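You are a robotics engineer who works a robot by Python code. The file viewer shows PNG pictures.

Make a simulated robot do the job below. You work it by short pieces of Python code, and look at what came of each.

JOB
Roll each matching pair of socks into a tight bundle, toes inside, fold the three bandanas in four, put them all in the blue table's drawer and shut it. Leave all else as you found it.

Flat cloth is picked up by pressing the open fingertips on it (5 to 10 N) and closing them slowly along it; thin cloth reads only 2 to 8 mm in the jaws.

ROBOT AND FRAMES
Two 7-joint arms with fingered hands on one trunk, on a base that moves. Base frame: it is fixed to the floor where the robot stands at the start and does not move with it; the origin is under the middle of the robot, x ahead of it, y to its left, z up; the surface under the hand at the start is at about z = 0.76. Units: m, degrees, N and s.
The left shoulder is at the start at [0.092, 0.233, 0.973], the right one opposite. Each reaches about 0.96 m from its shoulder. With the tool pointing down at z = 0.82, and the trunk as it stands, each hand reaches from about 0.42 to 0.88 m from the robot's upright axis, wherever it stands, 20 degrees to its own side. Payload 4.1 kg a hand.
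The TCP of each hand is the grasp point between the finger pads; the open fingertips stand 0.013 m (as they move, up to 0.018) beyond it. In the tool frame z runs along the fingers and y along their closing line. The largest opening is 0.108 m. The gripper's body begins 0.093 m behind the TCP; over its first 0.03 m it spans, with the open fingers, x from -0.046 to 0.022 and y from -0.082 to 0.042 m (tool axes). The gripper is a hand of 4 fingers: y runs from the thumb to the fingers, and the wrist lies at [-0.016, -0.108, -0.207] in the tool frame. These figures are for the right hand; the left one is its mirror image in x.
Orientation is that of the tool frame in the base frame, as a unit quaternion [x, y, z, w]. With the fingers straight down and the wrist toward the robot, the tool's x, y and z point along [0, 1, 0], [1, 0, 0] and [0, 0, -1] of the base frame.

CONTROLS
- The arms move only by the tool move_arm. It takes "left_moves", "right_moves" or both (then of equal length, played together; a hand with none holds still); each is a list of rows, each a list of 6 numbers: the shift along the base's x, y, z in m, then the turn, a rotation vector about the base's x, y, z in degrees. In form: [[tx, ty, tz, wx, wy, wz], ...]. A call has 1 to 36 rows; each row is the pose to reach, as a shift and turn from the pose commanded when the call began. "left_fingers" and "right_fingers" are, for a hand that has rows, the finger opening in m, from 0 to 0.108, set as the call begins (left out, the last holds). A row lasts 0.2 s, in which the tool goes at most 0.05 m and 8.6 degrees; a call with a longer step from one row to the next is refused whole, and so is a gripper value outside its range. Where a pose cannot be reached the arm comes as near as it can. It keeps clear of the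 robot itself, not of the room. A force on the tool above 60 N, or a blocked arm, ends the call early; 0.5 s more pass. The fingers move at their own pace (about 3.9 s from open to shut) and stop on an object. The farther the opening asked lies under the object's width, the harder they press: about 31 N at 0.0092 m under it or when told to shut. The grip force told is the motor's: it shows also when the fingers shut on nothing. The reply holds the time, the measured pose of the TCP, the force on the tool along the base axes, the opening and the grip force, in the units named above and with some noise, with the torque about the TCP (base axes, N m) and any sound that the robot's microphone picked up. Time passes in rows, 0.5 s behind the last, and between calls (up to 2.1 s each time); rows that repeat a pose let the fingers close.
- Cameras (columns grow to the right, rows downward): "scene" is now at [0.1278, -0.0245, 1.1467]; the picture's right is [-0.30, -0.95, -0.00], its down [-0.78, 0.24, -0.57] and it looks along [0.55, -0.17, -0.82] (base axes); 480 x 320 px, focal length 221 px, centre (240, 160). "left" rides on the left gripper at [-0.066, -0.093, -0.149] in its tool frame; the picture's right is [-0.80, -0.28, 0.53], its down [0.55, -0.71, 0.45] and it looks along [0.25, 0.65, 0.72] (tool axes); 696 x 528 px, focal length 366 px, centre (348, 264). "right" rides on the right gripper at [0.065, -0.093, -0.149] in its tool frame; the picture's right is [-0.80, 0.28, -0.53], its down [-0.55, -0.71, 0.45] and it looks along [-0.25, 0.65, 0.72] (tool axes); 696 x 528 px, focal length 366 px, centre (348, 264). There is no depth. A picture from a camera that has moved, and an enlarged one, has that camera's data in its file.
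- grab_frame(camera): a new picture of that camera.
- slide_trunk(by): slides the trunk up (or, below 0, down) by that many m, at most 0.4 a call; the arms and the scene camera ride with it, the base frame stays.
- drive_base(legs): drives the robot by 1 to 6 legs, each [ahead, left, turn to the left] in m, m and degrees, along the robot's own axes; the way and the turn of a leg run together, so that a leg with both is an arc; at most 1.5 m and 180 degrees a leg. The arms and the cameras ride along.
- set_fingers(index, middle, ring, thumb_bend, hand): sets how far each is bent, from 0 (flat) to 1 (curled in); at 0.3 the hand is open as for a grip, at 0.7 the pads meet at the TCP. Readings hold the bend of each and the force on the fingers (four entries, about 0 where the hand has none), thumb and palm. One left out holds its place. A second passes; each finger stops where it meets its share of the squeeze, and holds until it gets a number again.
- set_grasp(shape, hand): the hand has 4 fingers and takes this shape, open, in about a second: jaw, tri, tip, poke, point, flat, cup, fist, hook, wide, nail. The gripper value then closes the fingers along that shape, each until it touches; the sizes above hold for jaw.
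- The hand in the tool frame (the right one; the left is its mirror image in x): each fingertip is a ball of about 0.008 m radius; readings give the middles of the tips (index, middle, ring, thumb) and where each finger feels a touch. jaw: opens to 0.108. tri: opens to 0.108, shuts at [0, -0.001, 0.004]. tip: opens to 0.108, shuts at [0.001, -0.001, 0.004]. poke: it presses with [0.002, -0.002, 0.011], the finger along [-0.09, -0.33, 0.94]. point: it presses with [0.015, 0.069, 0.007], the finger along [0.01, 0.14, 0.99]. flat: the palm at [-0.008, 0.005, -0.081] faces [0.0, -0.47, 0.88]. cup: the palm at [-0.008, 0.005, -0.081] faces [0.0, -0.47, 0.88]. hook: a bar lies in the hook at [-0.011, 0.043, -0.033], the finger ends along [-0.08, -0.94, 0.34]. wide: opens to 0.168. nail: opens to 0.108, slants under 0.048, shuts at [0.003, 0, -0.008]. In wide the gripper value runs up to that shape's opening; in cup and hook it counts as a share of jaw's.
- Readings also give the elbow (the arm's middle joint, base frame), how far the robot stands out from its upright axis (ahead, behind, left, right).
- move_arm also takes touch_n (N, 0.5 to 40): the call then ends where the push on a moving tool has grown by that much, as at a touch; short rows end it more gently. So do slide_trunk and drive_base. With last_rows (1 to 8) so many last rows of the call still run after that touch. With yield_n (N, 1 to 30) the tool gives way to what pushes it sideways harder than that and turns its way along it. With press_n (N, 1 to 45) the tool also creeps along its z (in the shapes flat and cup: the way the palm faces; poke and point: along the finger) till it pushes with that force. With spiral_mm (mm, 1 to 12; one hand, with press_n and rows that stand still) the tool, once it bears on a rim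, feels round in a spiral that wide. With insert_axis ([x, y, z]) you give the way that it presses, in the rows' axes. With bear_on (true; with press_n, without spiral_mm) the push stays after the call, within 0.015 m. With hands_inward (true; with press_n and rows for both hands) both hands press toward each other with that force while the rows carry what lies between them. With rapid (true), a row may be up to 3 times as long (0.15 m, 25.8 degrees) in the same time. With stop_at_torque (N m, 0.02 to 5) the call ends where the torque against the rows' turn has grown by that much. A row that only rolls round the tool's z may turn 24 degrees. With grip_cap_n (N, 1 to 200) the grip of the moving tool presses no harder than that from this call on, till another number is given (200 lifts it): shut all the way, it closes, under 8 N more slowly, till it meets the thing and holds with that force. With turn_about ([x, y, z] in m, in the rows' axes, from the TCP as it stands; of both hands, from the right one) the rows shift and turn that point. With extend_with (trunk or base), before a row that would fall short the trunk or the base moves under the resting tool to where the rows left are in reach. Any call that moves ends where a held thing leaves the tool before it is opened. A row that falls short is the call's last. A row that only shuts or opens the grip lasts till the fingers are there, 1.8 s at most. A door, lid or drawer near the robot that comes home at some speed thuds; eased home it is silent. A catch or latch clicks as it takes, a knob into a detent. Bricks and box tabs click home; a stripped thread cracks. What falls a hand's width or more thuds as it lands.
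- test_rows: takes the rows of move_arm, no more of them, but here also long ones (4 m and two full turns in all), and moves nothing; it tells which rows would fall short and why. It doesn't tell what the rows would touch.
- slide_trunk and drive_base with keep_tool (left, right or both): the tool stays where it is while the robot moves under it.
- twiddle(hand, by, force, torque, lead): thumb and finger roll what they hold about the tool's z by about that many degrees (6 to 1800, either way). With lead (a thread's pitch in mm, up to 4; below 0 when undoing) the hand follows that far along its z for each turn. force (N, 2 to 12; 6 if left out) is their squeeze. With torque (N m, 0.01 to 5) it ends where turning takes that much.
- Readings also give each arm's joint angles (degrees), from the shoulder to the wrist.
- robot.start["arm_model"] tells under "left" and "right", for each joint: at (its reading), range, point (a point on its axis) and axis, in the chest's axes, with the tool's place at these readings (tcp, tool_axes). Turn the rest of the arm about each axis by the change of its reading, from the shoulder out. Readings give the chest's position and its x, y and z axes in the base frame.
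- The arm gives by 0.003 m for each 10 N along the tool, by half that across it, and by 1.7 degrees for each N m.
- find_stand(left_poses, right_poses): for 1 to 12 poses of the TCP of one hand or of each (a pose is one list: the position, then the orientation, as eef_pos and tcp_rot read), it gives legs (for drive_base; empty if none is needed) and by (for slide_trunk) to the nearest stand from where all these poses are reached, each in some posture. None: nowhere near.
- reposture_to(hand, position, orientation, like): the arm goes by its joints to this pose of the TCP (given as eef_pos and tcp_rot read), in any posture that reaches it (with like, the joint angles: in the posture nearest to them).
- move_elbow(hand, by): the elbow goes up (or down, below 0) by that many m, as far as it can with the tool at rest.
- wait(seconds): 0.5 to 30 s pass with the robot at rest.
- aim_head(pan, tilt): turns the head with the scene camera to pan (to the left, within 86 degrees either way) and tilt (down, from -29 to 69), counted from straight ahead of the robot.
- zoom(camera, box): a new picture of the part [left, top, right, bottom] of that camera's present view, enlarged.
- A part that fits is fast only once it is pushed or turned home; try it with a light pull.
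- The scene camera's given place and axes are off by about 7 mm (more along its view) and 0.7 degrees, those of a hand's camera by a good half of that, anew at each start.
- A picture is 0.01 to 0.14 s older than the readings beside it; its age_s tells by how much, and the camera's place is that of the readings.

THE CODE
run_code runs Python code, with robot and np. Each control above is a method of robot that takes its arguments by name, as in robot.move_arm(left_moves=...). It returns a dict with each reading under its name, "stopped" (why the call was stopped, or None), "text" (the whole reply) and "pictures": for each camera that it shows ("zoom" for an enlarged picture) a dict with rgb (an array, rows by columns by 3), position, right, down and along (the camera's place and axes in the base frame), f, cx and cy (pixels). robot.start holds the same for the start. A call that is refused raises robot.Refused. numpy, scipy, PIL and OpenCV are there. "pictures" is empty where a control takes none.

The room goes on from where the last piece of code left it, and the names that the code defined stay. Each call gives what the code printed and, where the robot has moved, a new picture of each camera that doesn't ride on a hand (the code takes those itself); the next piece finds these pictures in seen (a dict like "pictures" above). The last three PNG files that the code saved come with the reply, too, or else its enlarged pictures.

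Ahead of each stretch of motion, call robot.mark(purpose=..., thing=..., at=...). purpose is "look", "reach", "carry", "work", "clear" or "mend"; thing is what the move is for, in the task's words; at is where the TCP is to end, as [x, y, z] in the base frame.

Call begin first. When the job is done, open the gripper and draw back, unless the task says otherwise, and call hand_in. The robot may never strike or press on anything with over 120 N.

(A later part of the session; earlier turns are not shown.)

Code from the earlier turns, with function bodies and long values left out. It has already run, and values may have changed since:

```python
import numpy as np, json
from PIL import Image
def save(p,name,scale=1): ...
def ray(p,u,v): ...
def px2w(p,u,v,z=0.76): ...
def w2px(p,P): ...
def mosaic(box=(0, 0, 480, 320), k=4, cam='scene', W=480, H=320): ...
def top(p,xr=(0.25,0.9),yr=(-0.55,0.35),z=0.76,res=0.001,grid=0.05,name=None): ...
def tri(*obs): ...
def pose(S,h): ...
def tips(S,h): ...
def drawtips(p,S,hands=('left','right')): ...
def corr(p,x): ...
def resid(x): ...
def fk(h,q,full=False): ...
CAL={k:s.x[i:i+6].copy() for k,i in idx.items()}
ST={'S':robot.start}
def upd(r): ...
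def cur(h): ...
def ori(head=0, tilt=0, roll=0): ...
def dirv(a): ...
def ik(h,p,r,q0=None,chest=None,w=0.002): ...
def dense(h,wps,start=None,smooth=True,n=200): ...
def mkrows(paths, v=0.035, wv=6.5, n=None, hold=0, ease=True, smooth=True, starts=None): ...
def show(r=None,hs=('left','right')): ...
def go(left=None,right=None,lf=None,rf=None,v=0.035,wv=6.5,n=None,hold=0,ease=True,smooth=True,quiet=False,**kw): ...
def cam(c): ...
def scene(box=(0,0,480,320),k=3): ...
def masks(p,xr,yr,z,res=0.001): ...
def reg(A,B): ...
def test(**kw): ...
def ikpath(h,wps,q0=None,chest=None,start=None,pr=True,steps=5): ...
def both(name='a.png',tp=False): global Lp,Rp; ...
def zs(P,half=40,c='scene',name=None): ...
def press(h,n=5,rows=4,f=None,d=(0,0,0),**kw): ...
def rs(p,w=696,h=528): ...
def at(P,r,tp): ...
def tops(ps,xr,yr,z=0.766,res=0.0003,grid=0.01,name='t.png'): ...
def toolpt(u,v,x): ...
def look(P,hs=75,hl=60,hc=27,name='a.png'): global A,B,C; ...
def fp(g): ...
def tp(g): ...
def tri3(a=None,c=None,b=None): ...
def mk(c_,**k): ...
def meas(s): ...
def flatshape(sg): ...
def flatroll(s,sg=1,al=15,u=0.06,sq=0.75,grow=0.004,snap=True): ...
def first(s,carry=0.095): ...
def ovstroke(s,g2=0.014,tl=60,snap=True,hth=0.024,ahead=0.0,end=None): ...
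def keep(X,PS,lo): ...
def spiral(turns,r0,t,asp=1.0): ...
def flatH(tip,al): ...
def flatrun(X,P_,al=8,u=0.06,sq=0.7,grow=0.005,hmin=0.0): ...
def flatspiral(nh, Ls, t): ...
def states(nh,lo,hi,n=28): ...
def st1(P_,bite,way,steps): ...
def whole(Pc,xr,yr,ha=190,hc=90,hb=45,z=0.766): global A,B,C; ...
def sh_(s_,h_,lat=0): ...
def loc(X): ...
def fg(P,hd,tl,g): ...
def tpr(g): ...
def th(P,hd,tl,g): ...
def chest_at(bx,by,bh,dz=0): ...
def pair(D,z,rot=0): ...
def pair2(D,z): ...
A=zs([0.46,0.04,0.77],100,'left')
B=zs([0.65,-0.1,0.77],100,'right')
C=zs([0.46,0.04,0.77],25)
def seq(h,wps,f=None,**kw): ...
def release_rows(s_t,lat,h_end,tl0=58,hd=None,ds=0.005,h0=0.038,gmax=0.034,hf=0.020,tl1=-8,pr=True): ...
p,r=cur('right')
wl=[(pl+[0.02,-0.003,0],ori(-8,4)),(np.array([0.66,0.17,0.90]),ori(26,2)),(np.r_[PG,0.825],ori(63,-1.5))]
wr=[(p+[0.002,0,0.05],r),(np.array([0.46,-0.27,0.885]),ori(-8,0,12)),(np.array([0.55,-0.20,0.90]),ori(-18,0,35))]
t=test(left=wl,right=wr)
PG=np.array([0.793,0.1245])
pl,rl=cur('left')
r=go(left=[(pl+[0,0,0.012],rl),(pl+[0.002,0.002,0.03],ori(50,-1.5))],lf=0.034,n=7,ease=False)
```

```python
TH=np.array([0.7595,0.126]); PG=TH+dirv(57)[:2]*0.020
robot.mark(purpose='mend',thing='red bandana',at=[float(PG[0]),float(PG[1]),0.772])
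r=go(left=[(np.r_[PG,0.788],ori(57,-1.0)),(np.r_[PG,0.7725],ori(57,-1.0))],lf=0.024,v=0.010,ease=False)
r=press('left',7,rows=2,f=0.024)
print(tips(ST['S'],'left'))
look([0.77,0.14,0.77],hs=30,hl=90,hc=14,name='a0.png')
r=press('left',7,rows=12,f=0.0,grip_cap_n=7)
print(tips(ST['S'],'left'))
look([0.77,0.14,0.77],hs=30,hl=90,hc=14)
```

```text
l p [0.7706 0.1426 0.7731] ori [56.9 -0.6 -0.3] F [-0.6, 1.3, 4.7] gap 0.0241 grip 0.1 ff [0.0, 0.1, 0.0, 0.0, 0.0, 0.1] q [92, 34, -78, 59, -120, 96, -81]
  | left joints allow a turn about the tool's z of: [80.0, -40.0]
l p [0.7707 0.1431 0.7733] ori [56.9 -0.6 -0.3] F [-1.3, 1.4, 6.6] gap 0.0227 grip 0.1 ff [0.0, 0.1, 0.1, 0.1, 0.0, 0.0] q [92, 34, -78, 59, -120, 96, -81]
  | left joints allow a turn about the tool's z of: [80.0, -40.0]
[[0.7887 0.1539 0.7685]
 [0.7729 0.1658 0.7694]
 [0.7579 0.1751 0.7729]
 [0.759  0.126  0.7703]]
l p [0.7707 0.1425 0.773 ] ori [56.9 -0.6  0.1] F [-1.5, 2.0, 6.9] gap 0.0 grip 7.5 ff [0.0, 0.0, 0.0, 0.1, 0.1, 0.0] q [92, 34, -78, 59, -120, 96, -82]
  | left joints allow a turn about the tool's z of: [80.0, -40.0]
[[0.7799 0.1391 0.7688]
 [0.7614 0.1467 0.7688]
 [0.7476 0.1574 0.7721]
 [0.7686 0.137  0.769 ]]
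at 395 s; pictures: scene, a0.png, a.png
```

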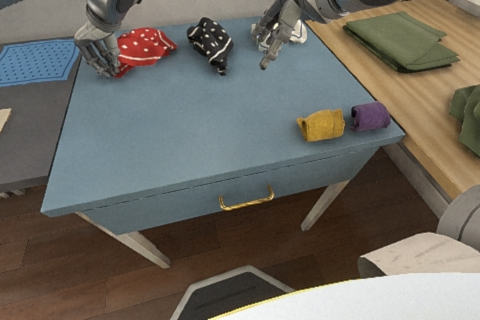

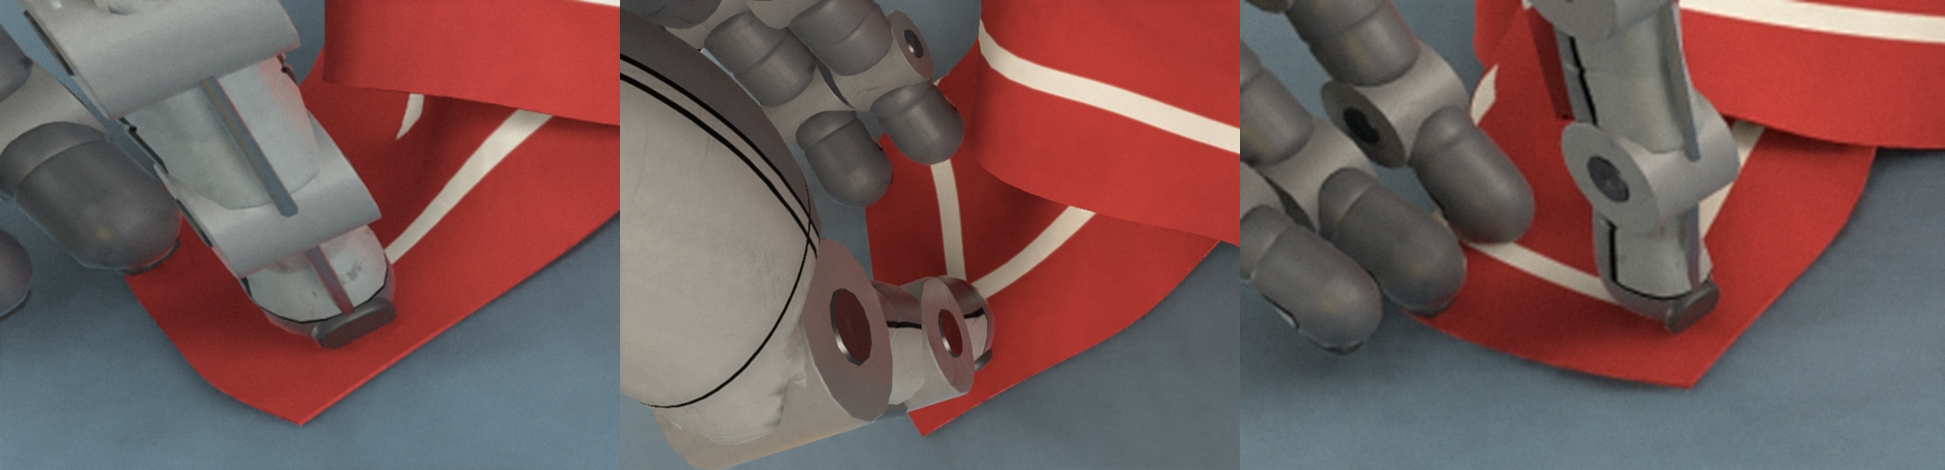

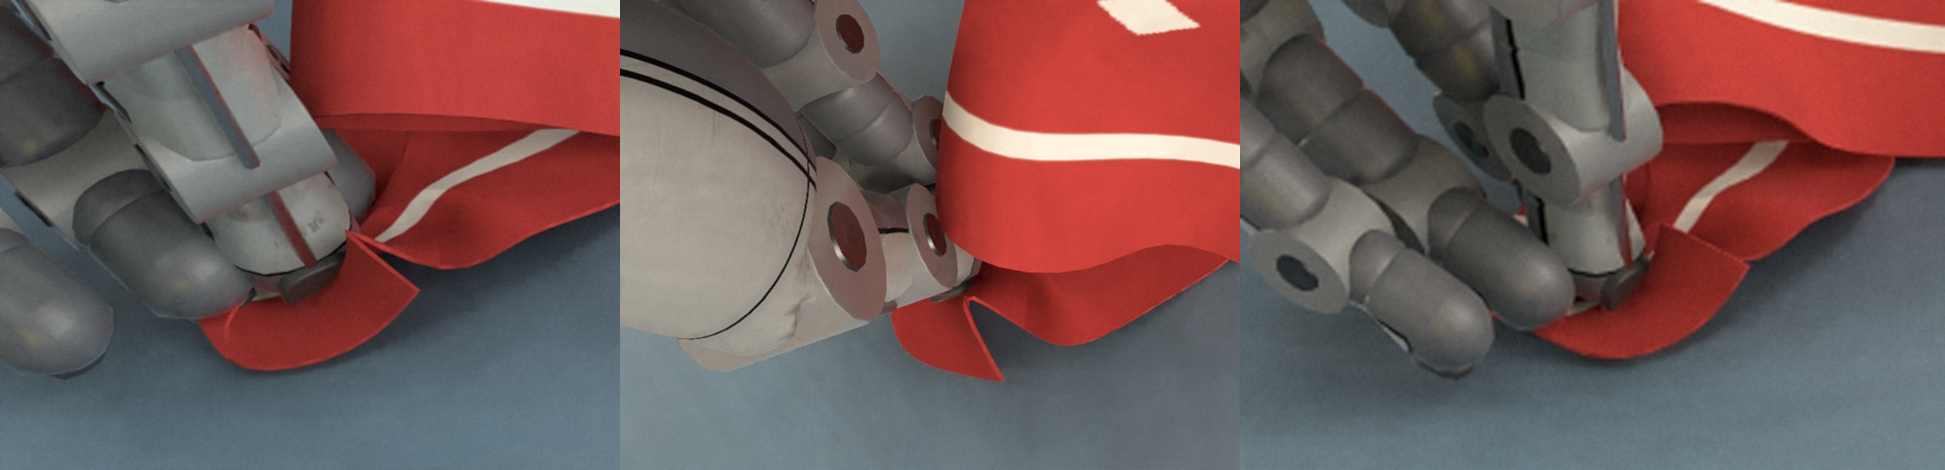

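```python
pl,rl=cur('left')
robot.mark(purpose='carry',thing='red bandana',at=[float(x) for x in pl+[-0.04,0,0.05]])
r=go(left=[(pl+[-0.002,0,0.008],rl),(pl+[-0.04,0,0.05],ori(50,-1))],lf=0.0,v=0.014,grip_cap_n=20)
look([0.74,0.14,0.80],hs=45,hl=130,hc=24)
```

```text
l p [0.7298 0.1426 0.8194] ori [50.  -1.1  0. ] F [0.4, 0.7, -0.2] gap 0.0 grip 2.5 ff [0.0, 0.0, 0.1, 0.0, 0.1, 0.1] q [95, 41, -77, 74, -117, 98, -82]
  | left joints allow a turn about the tool's z of: [80.0, -70.0]
at 397 s; pictures: scene, a.png
```

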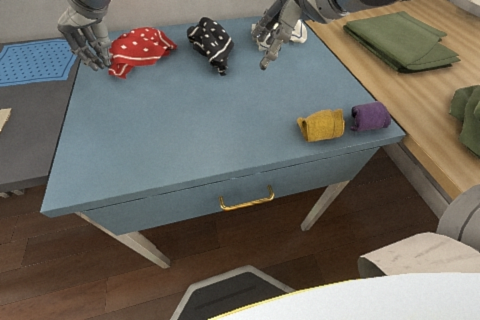

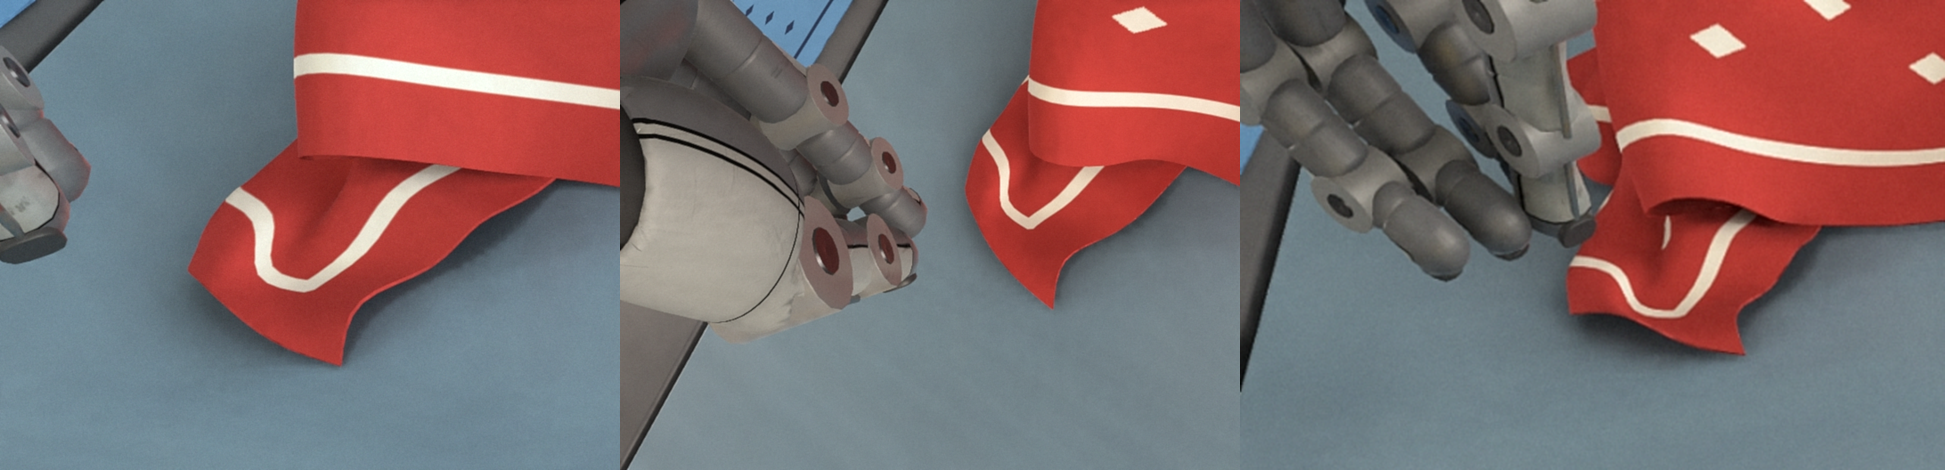

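```python
look([0.77,0.125,0.77],hs=26,hl=90,hc=14)
print(ST['S']['left_grip_force'])
```

```text
2.5
at 397 s; pictures: a.png
```

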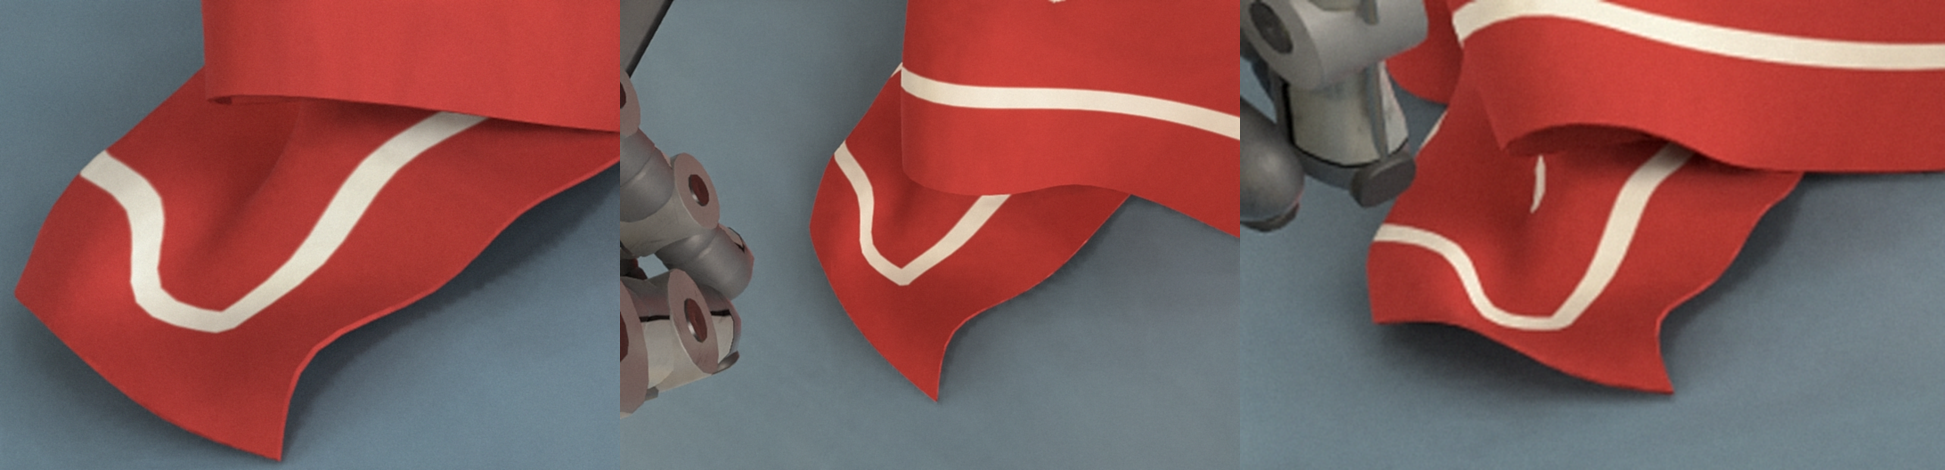

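```python
pts=dict(tip=dict(a=(280,460),c=(938,402),b=(1673,392)),kinkL=dict(a=(15,295),c=(810,225),b=(1375,322)),kinkR=dict(a=(318,347),c=(960,325),b=(1660,322)),bc=dict(a=(220,322),c=(903,277),b=(1560,322)),bl=dict(a=(92,165),c=(838,150),b=(1380,232)),over=dict(a=(210,102),c=(905,172),b=(1503,150)),side=dict(a=(120,385),c=(865,330),b=(1540,358)))
for k,v in pts.items():
    X,e=tri3(**v); print(k,X,e)
tops([A,C,B],(0.72,0.84),(0.06,0.18),z=0.765,res=0.0002,grid=0.01)
```

```text
tip [0.737  0.1154 0.7613] [0.0018, 0.0023, 0.0011]
kinkL [0.7646 0.1613 0.7646] [0.0022, 0.0027, 0.001]
kinkR [0.7535 0.1164 0.7642] [0.0025, 0.0027, 0.0013]
bc [0.7599 0.1331 0.763 ] [0.0023, 0.0023, 0.0011]
bl [0.7843 0.1594 0.7689] [0.0021, 0.0022, 0.001]
over [0.779  0.1329 0.7829] [0.0023, 0.0028, 0.0017]
side [0.7446 0.1348 0.767 ] [0.0028, 0.0025, 0.0014]
at 397 s; pictures: t.png
```

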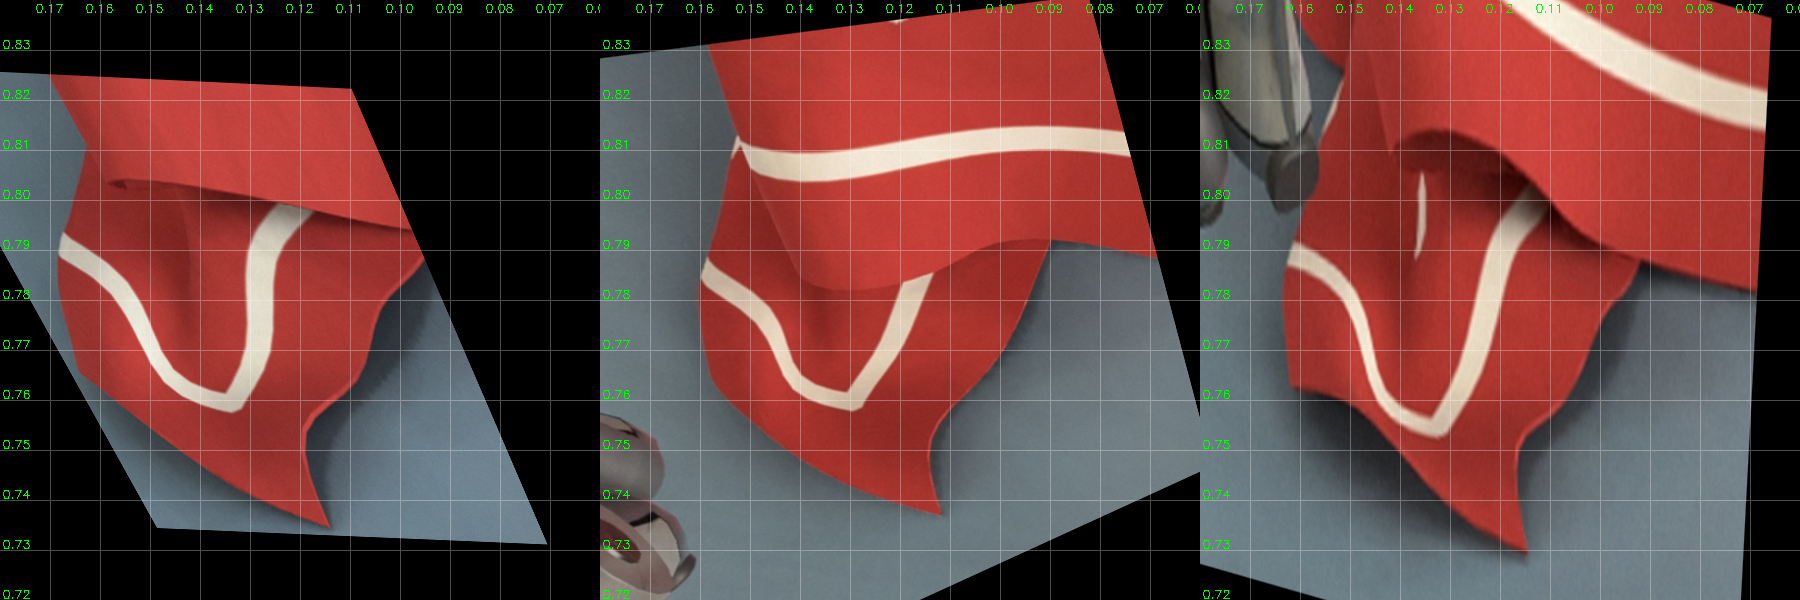

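```python
r=upd(robot.wait(seconds=0.5)); show(r,('left',)); print(r['left_bend'],r['left_fingertips']); print(r['text'])
```

```text
l p [0.73   0.1429 0.8197] ori [50.1 -1.  -0. ] F [0.4, 1.0, -0.3] gap 0.0 grip 2.9 ff [0.0, 0.2, 0.0, 0.1, 0.1, 0.1] q [95, 41, -77, 73, -117, 98, -82]
[0.69, 0.71, 0.71, 0.7] [[-0.0084, 0.0052, 0.0051], [0.0099, 0.0028, 0.0033], [0.028, 0.0038, 0.0001], [-0.0022, -0.0047, 0.0036]]
t: 397.9
left_eef_pos: [0.73, 0.1429, 0.8197]
left_tcp_rot: [0.341, 0.94, 0.008, 0.003]
left_wrist_force: [0.4, 1.0, -0.3]
left_mean force: [0.45, 1.05, -0.37]
left_wrist_torque: [-0.25, 0.2, 0.06]
left_finger_gap: 0.0
left_grip_force: 2.9
left_shape: jaw
left_bend: [0.69, 0.71, 0.71, 0.7]
left_finger forces: [0.0, 0.2, 0.0, 0.1, 0.1, 0.1]
left_fingertips: [[-0.0084, 0.0052, 0.0051], [0.0099, 0.0028, 0.0033], [0.028, 0.0038, 0.0001], [-0.0022, -0.0047, 0.0036]]
left_joint angles: [94.7, 40.8, -77.4, 73.3, -116.8, 98.5, -81.6]
left_elbow: [0.453, 0.341, 1.051]
right_eef_pos: [0.55, -0.2004, 0.8998]
right_tcp_rot: [0.772, 0.561, 0.24, -0.178]
right_wrist_force: [-1.0, 2.4, -0.1]
right_mean force: [-1.07, 2.42, 0.0]
right_wrist_torque: [-0.08, -0.1, -0.68]
right_finger_gap: 0.0911
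right_grip_force: 0.1
right_shape: jaw
right_bend: [0.36, 0.36, 0.36, 0.37]
right_finger forces: [0.1, 0.0, 0.0, 0.0, 0.0, 0.1]
right_fingertips: [[0.009, 0.0532, 0.0037], [-0.0099, 0.0534, 0.0038], [-0.0278, 0.0543, 0.0], [-0.0064, -0.0543, 0.0019]]
right_joint angles: [124.7, 89.1, -115.5, 125.0, -103.8, 38.7, -78.8]
right_elbow: [0.216, -0.547, 1.163]
trunk travel left (down, up): [-0.462, 0.478]
robot x, y, heading: [-0.0006, 0.0012, 0.2]
stands out: [0.77, 0.29, 0.42, 0.63]
chest position: [0.004, -0.0009, 0.9564]
chest axes: [[1.0, 0.0, -0.0042], [0.0, 1.0, 0.001], [0.0042, -0.001, 1.0]]
head pan, tilt: [-17.4, 54.9]
at 398 s; pictures: scene
```

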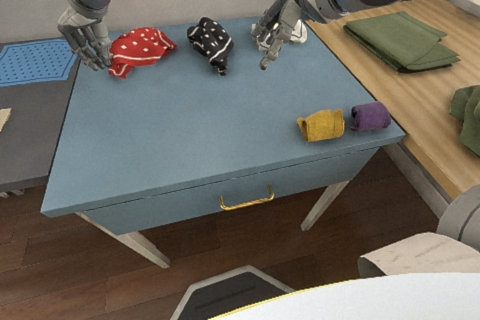

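```python
wl=[(np.array([0.765,0.142,0.845]),ori(66,-1)),(np.array([0.800,0.138,0.838]),ori(78,0)),(np.array([0.800,0.137,0.796]),ori(78,0))]
t=test(left=wl)
if 'every row' in t['text']:
    robot.mark(purpose='mend',thing='red bandana',at=[0.80,0.137,0.796])
    r=go(left=wl,lf=0.05,v=0.013,ease=False)
    look([0.79,0.135,0.79],hs=35,hl=110,hc=18,name='a0.png')
    pl,rl=cur('left')
    r=go(left=[(pl,rl)],lf=0.0,n=2,ease=False,grip_cap_n=15,hold=7)
    print(r['left_fingertips'])
    look([0.79,0.135,0.79],hs=35,hl=110,hc=18)
```

```text
every row is in reach
left fingertips at the last pose, as now bent (base frame): [[0.811, 0.14, 0.791], [0.792, 0.142, 0.792], [0.774, 0.147, 0.796], [0.802, 0.132, 0.793]]
l p [0.8012 0.1366 0.7962] ori [77.7 -0.3  0. ] F [0.4, 0.9, 3.1] gap 0.0503 grip 0.0 ff [0.0, 0.1, 0.0, 0.1, 0.0, 0.0] q [96, 20, -79, 28, -119, 102, -80]
  | left joints allow a turn about the tool's z of: [100.0, 0.0]
l p [0.8012 0.1368 0.7963] ori [77.7 -0.2  0. ] F [0.4, 1.0, 3.1] gap 0.0 grip 15.0 ff [0.0, 0.1, 0.1, 0.1, 0.0, 0.1] q [96, 20, -79, 28, -119, 102, -80]
  | left joints allow a turn about the tool's z of: [100.0, 0.0]
[[-0.0101, 0.0014, 0.0037], [0.0101, -0.0004, 0.0036], [0.0278, -0.0005, 0.0007], [-0.0022, -0.0026, 0.0029]]
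at 406 s; pictures: scene, a0.png, a.png
```

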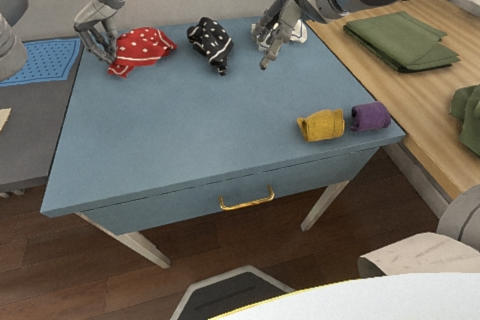

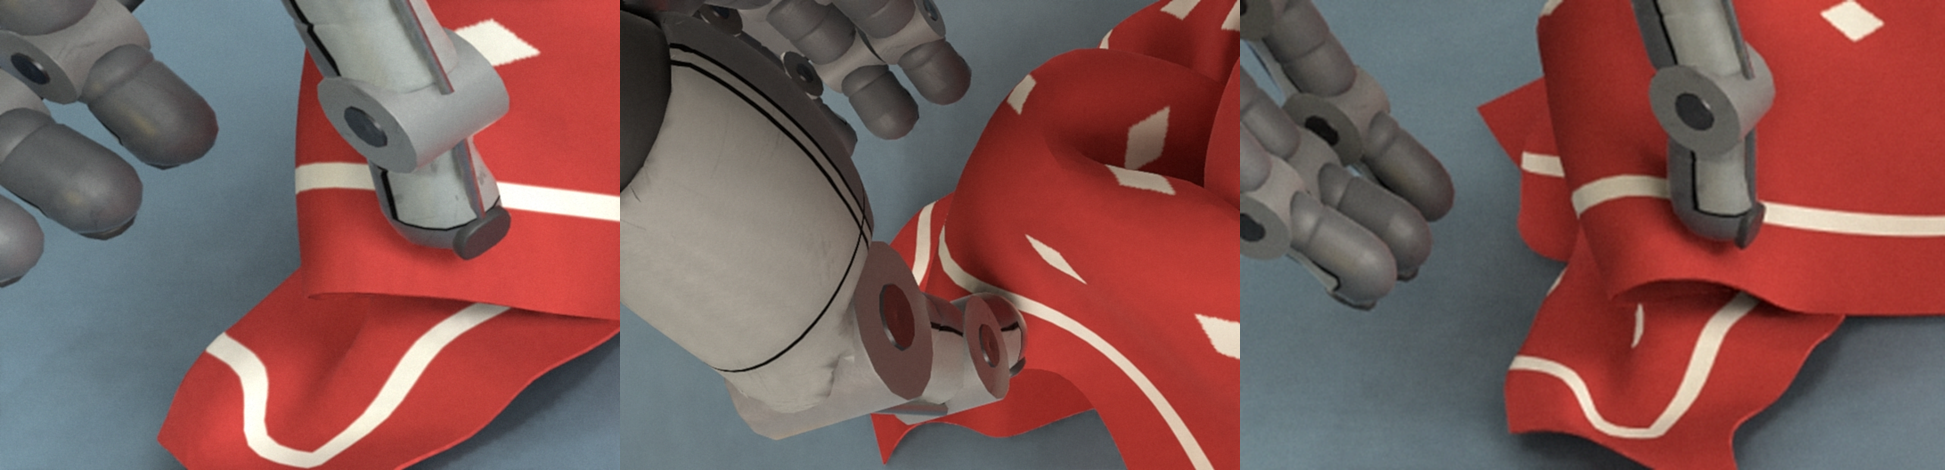

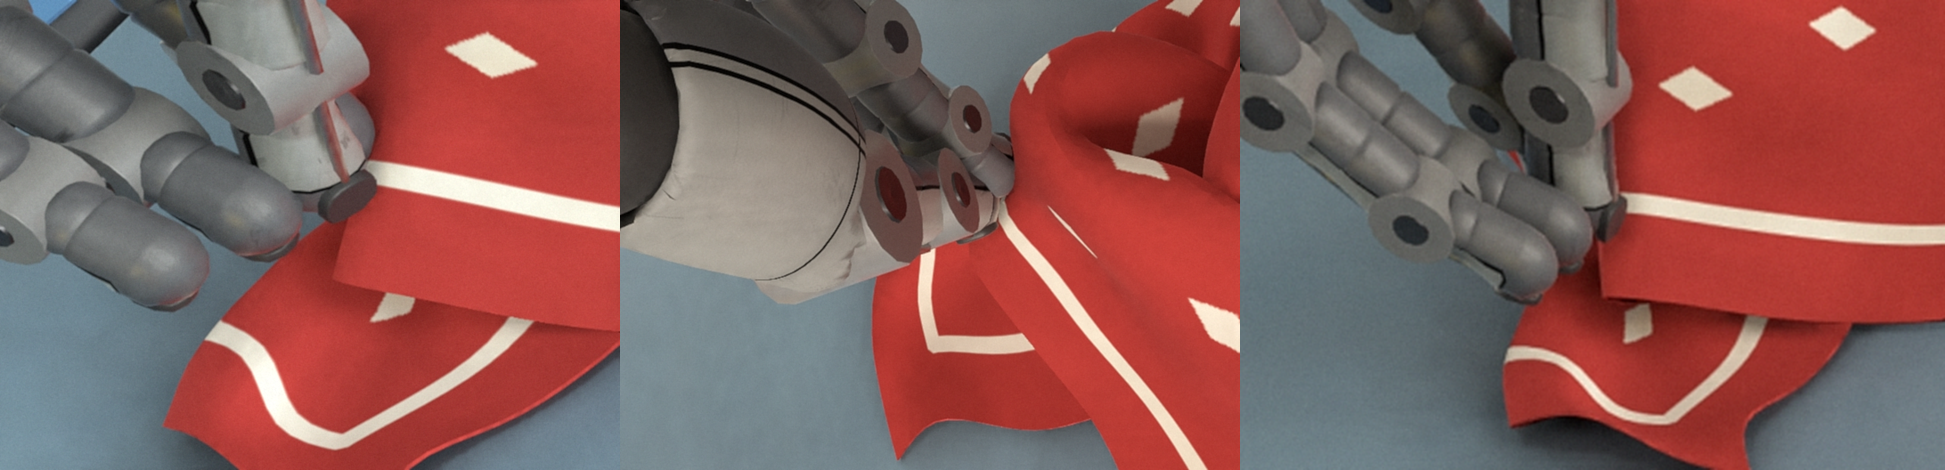

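```python
robot.mark(purpose='mend',thing='red bandana',at=[0.76,0.14,0.825])
r=go(left=[(np.array([0.785,0.141,0.803]),ori(74,0)),(np.array([0.755,0.140,0.825]),ori(55,-1))],lf=0.05,n=10,ease=False)
look([0.79,0.11,0.78],hs=42,hl=150,hc=22)
tops([A,C,B],(0.71,0.87),(0.03,0.19),z=0.764,res=0.00025,grid=0.01)
```

```text
l p [0.7547 0.1392 0.8253] ori [54.8 -1.  -0.1] F [-0.3, 0.1, -0.5] gap 0.0493 grip 0.1 ff [0.0, 0.0, 0.1, 0.1, 0.1, 0.0] q [96, 37, -78, 64, -117, 99, -82]
  | left joints allow a turn about the tool's z of: [80.0, -50.0]
at 409 s; pictures: scene, a.png, t.png
```

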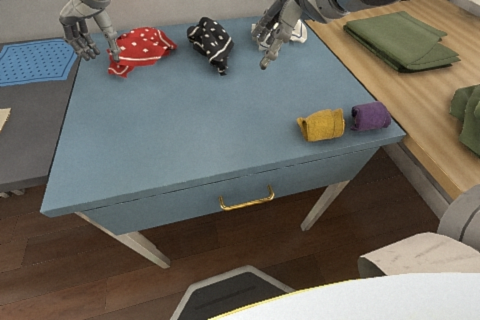

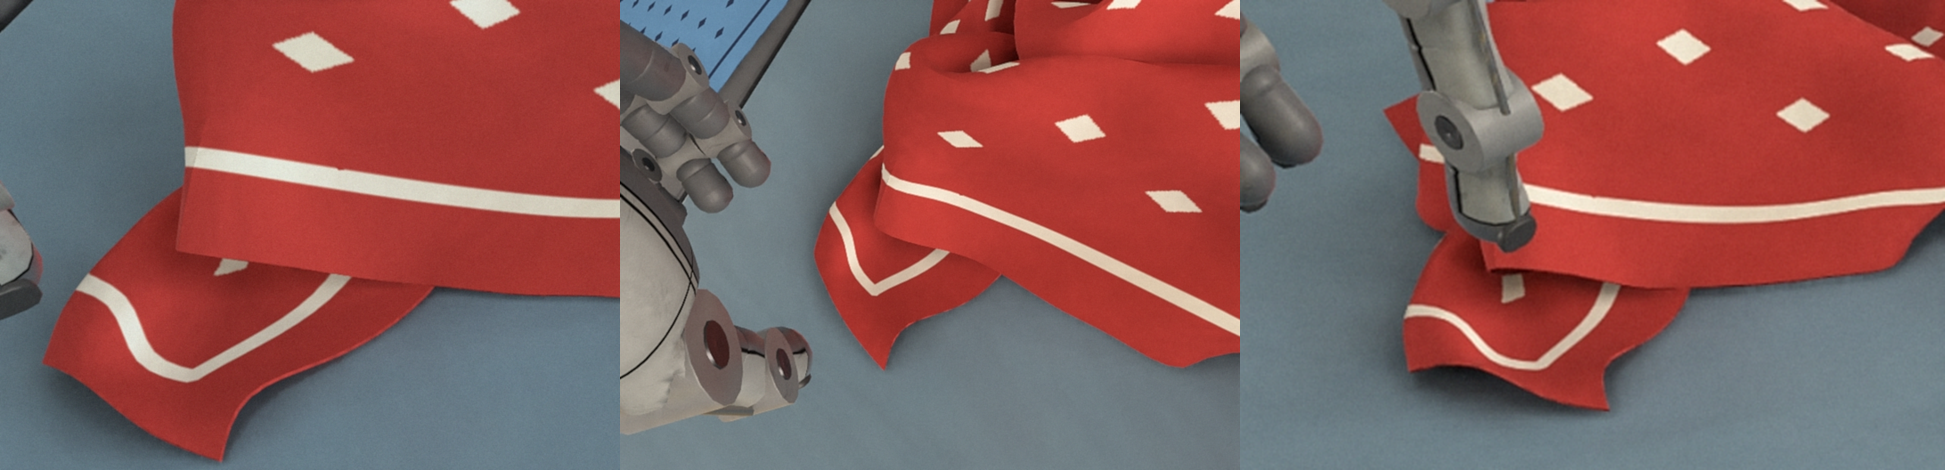

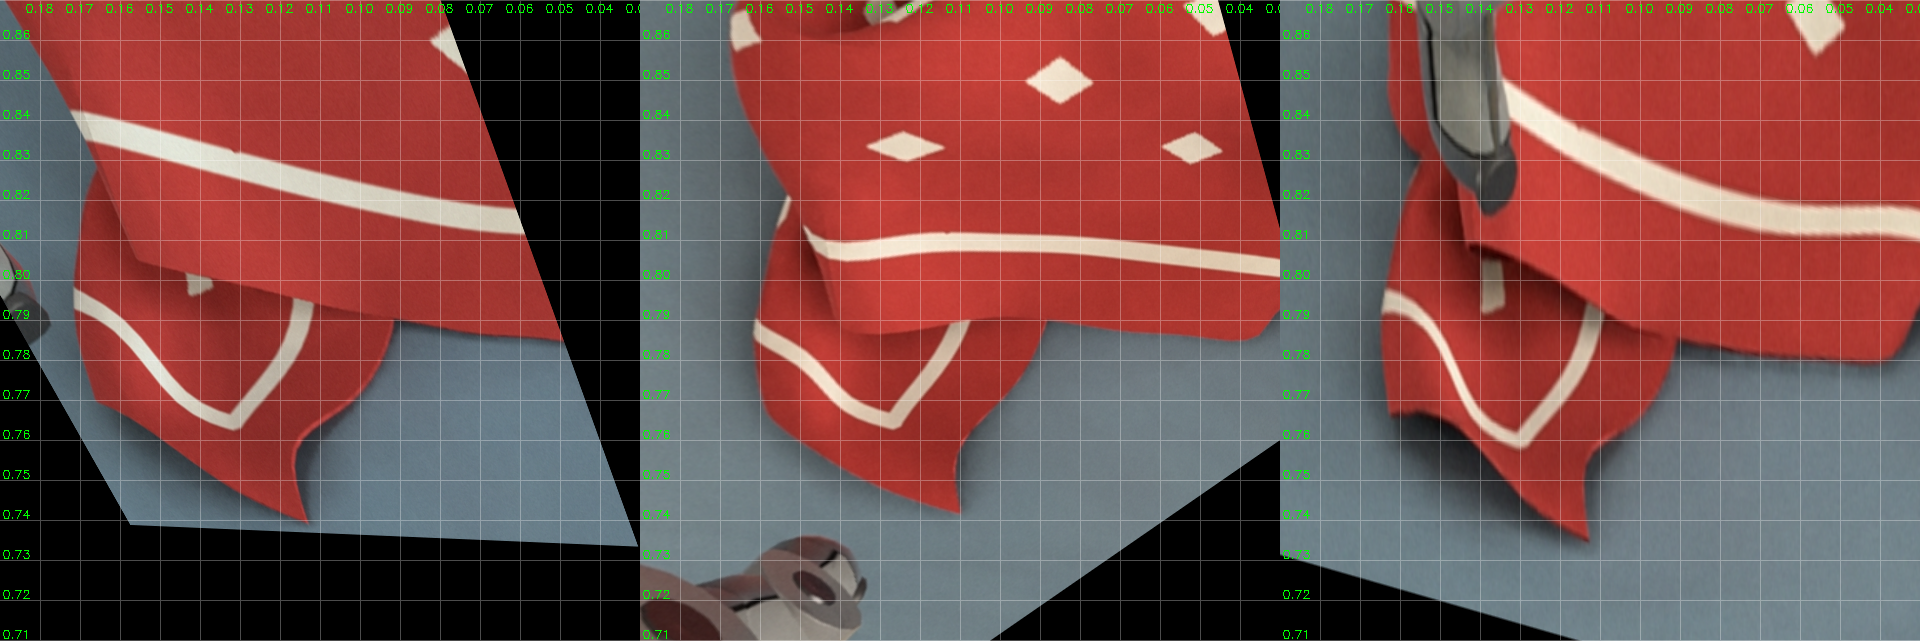

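```python
PG=np.array([0.771,0.134])
robot.mark(purpose='mend',thing='red bandana',at=[0.771,0.134,0.772])
wl=[(np.r_[PG-[0.006,0],0.798],ori(80,-1.0)),(np.r_[PG,0.7725],ori(84,-1.0))]
t=test(left=wl)
r=go(left=wl,lf=0.046,v=0.012,ease=False)
r=press('left',7,rows=2,f=0.046)
print(tips(ST['S'],'left'))
look([0.77,0.135,0.77],hs=34,hl=110,hc=16,name='a0.png')
r=press('left',7,rows=11,f=0.0,grip_cap_n=15)
print(r['left_fingertips'])
look([0.77,0.135,0.77],hs=34,hl=110,hc=16)
```

```text
every row is in reach
left fingertips at the last pose, as now bent (base frame): [[0.782, 0.166, 0.768], [0.765, 0.169, 0.768], [0.746, 0.171, 0.772], [0.765, 0.102, 0.768]]
l p [0.7701 0.135  0.7727] ori [84.5 -0.9  0. ] F [1.0, 1.2, 2.5] gap 0.0468 grip 0.1 ff [0.0, 0.1, 0.0, 0.0, 1.4, 0.0] q [94, 22, -79, 37, -117, 107, -68]
  | left joints allow a turn about the tool's z of: [110.0, -10.0]
l p [0.7704 0.1347 0.7724] ori [84.3 -0.8  0. ] F [-1.2, 1.8, 6.9] gap 0.0469 grip 0.1 ff [0.0, 0.0, 0.1, 0.1, 5.4, 0.0] q [94, 22, -79, 37, -117, 107, -68]
  | left joints allow a turn about the tool's z of: [110.0, -10.0]
[[0.7813 0.1647 0.7685]
 [0.7645 0.1656 0.7684]
 [0.7461 0.1681 0.7733]
 [0.7641 0.1039 0.769 ]]
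l p [0.7706 0.1349 0.7739] ori [84.4 -0.9 -0.1] F [2.1, 0.2, 8.2] gap 0.0 grip 15.6 ff [0.0, 0.1, 0.1, 0.0, 0.8, 0.0] q [94, 22, -79, 37, -117, 107, -68]
  | left joints allow a turn about the tool's z of: [110.0, -10.0]
[[-0.0071, 0.0022, 0.0049], [0.0108, 0.0011, 0.0051], [0.0286, 0.0018, -0.0006], [-0.0004, -0.0119, 0.0043]]
at 416 s; pictures: scene, a0.png, a.png
```

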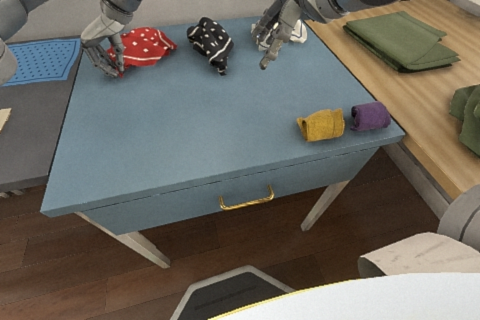

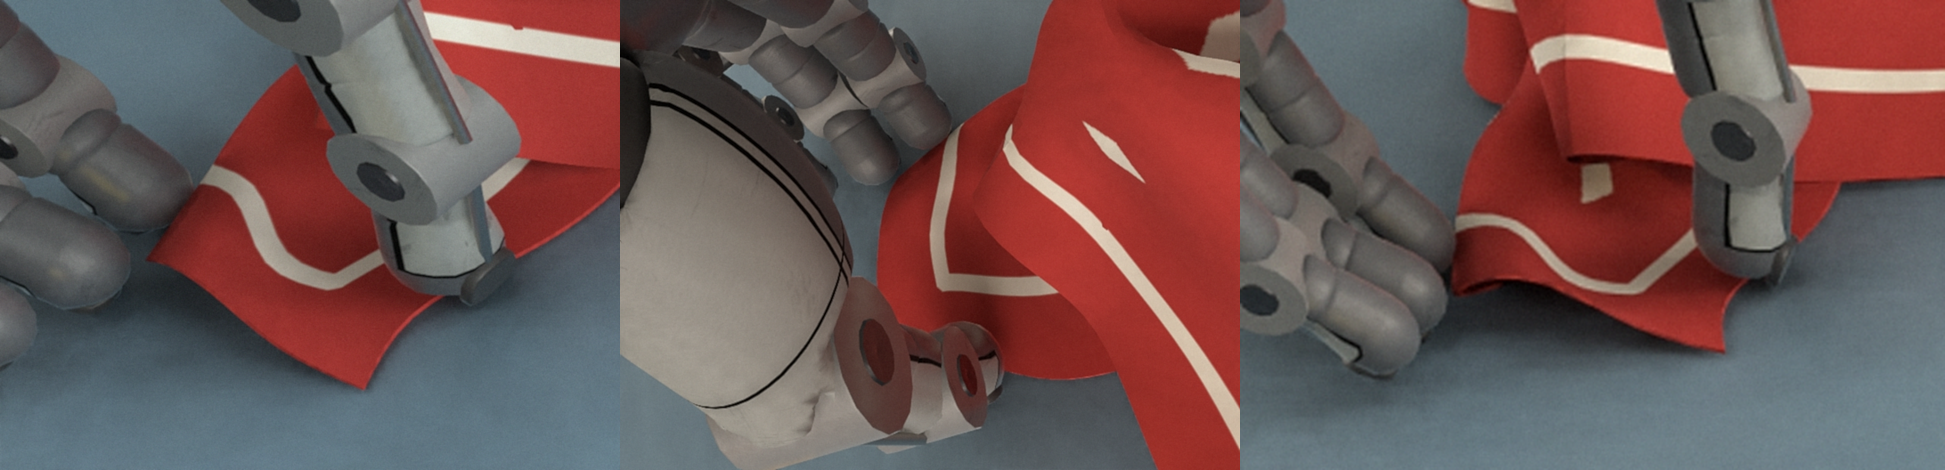

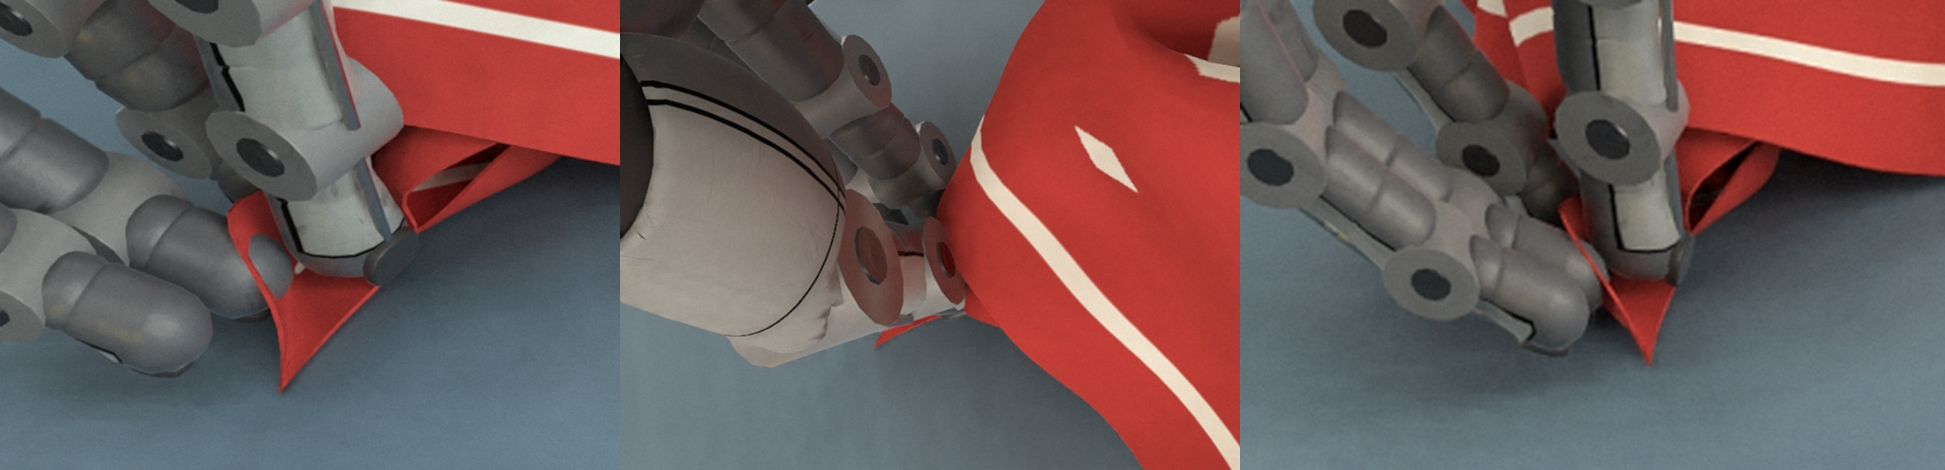

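```python
pl,rl=cur('left')
wl=[(pl+[-0.003,0,0.015],rl),(np.array([0.735,0.13,0.86]),ori(78,0)),(np.array([0.66,0.12,1.04]),ori(65,0)),(np.array([0.62,0.11,1.15]),ori(55,0))]
t=test(left=wl); ikpath('left',wl)
if 'every row' in t['text']:
    robot.mark(purpose='carry',thing='red bandana',at=[0.62,0.11,1.15])
    r=go(left=wl,v=0.03)
    print(r['left_fingertips'])
    Lp=cam('left'); Rp=cam('right'); Sp=zs([0.63,0.1,0.88],70)
    Image.fromarray(np.hstack([rs(Rp,620,470),rs(Lp,620,470),rs(Sp,705,470)])).save('a.png'); A,C,B=Rp,Lp,Sp
```

```text
every row is in reach
left fingertips at the last pose, as now bent (base frame): [[0.627, 0.109, 1.141], [0.612, 0.117, 1.141], [0.598, 0.127, 1.146], [0.613, 0.1, 1.141]]
l [0.7676 0.1349 0.7889] [84. -1. -0.] [  95   22  -79   36 -117  108  -69] err 0.000 0.0 elb [0.47 0.22 1.02]
l [0.735 0.13  0.86 ] [78.  0.  0.] [  99   30  -77   52 -113  113  -69] err 0.000 0.0 elb [0.46 0.27 1.06]
l [0.66 0.12 1.04] [65.  0.  0.] [121  40 -89  63 -94 113 -78] err 0.000 0.0 elb [0.4  0.29 1.2 ]
l [0.62 0.11 1.15] [55.  0.  0.] [133  42 -94  59 -87 113 -93] err 0.000 0.0 elb [0.35 0.28 1.27]
l p [0.6202 0.1099 1.1471] ori [55.1 -0.   0.3] F [-1.0, 1.3, -1.1] gap 0.0 grip 15.3 ff [0.1, 0.0, 0.0, 0.0, 0.0, 0.1] q [140, 42, -108, 61, -76, 106, -93]
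  | left joints allow a turn about the tool's z of: [90.0, -30.0]
[[-0.0071, 0.0022, 0.0049], [0.0111, 0.0001, 0.0046], [0.0286, 0.0018, -0.0006], [-0.0005, -0.0112, 0.0056]]
at 420 s; pictures: scene, a.png
```

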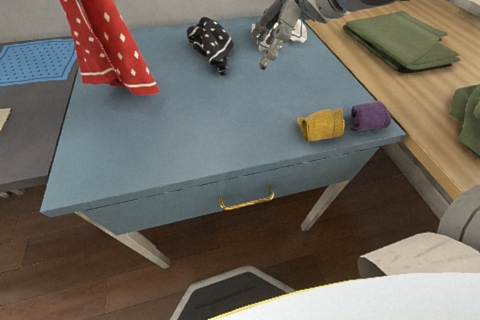

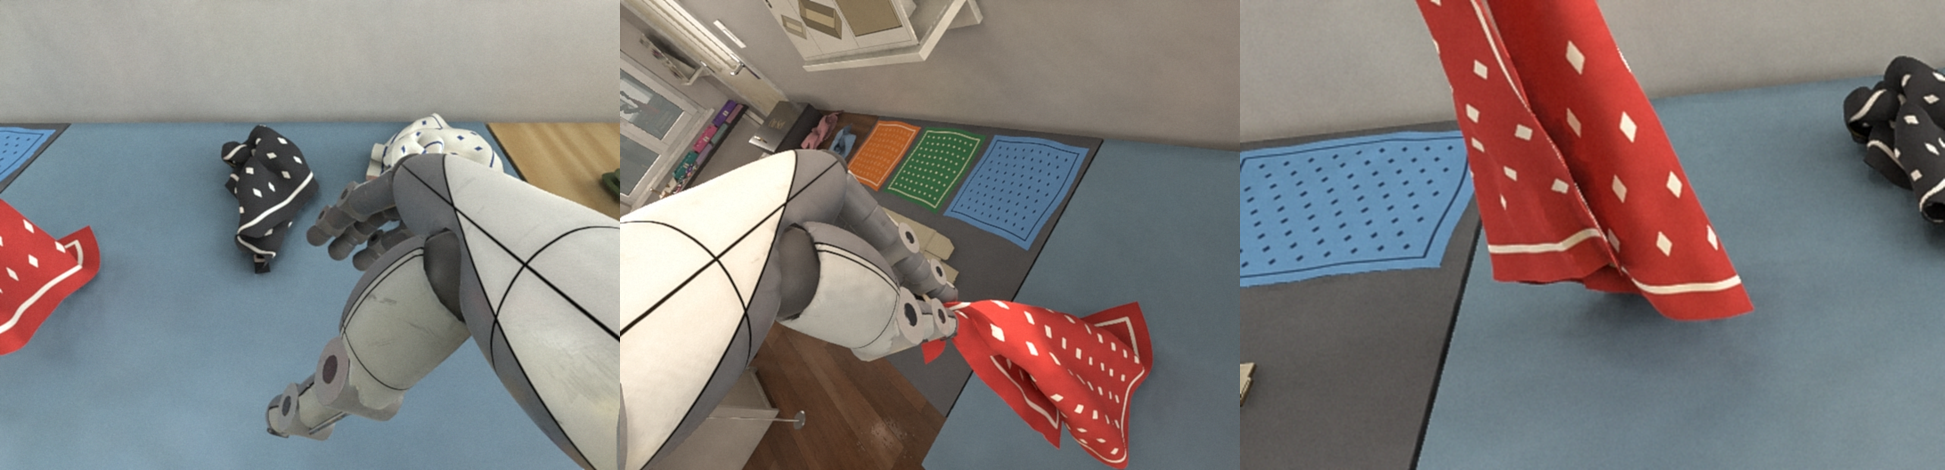

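```python
look([0.64,0.11,0.86],hs=130,hl=130,hc=50)
Sp=mosaic((40,0,200,120),4); Sp=corr(Sp,CAL['scene']); save(Sp,'s.png',1)
```

```text
at 423 s; pictures: a.png, s.png
```

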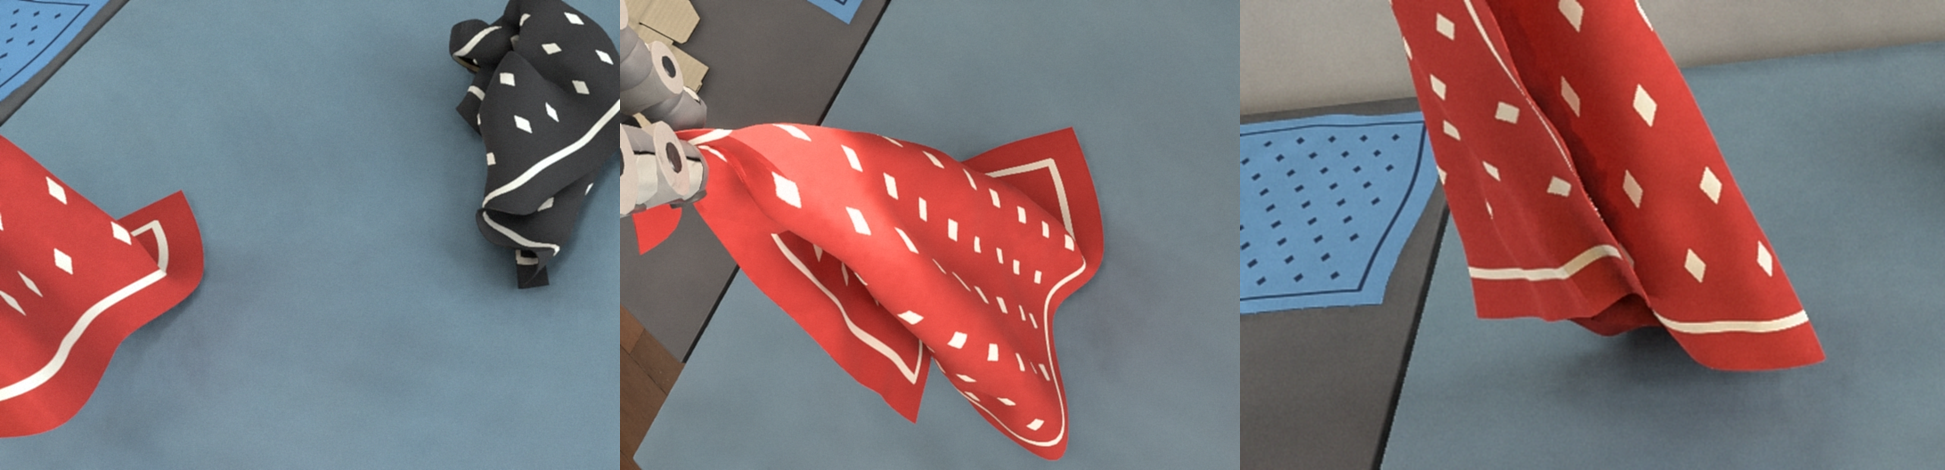

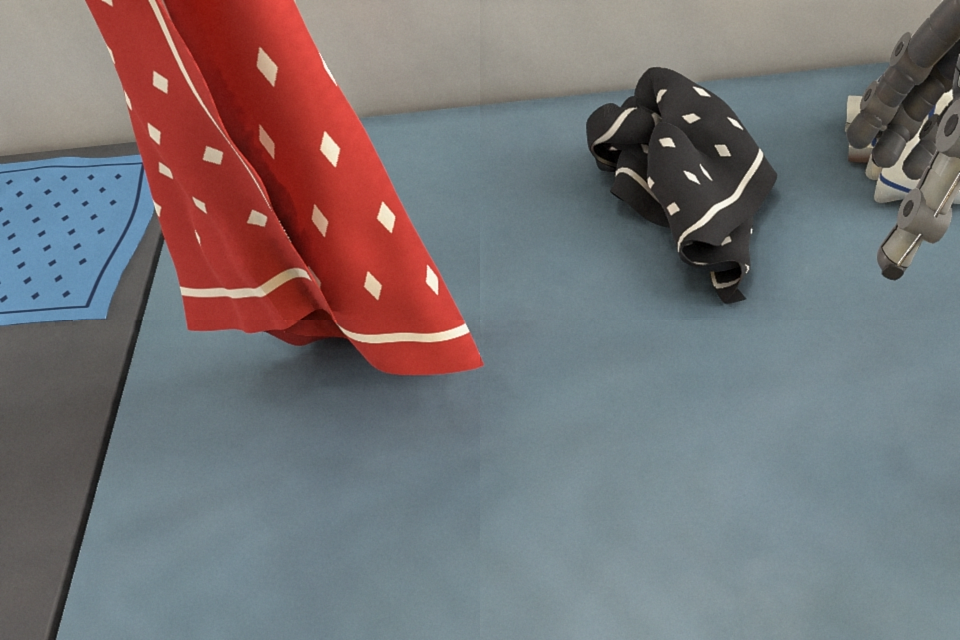

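```python
X,e=tri3(c=(915,422),b=(1642,297)); print(X,e)
look(X+[0,0.01,0.02],hs=100,hl=60,hc=22)
```

```text
[0.5557 0.0791 0.8779] [0.0019, 0.0019]
at 423 s; pictures: a.png
```

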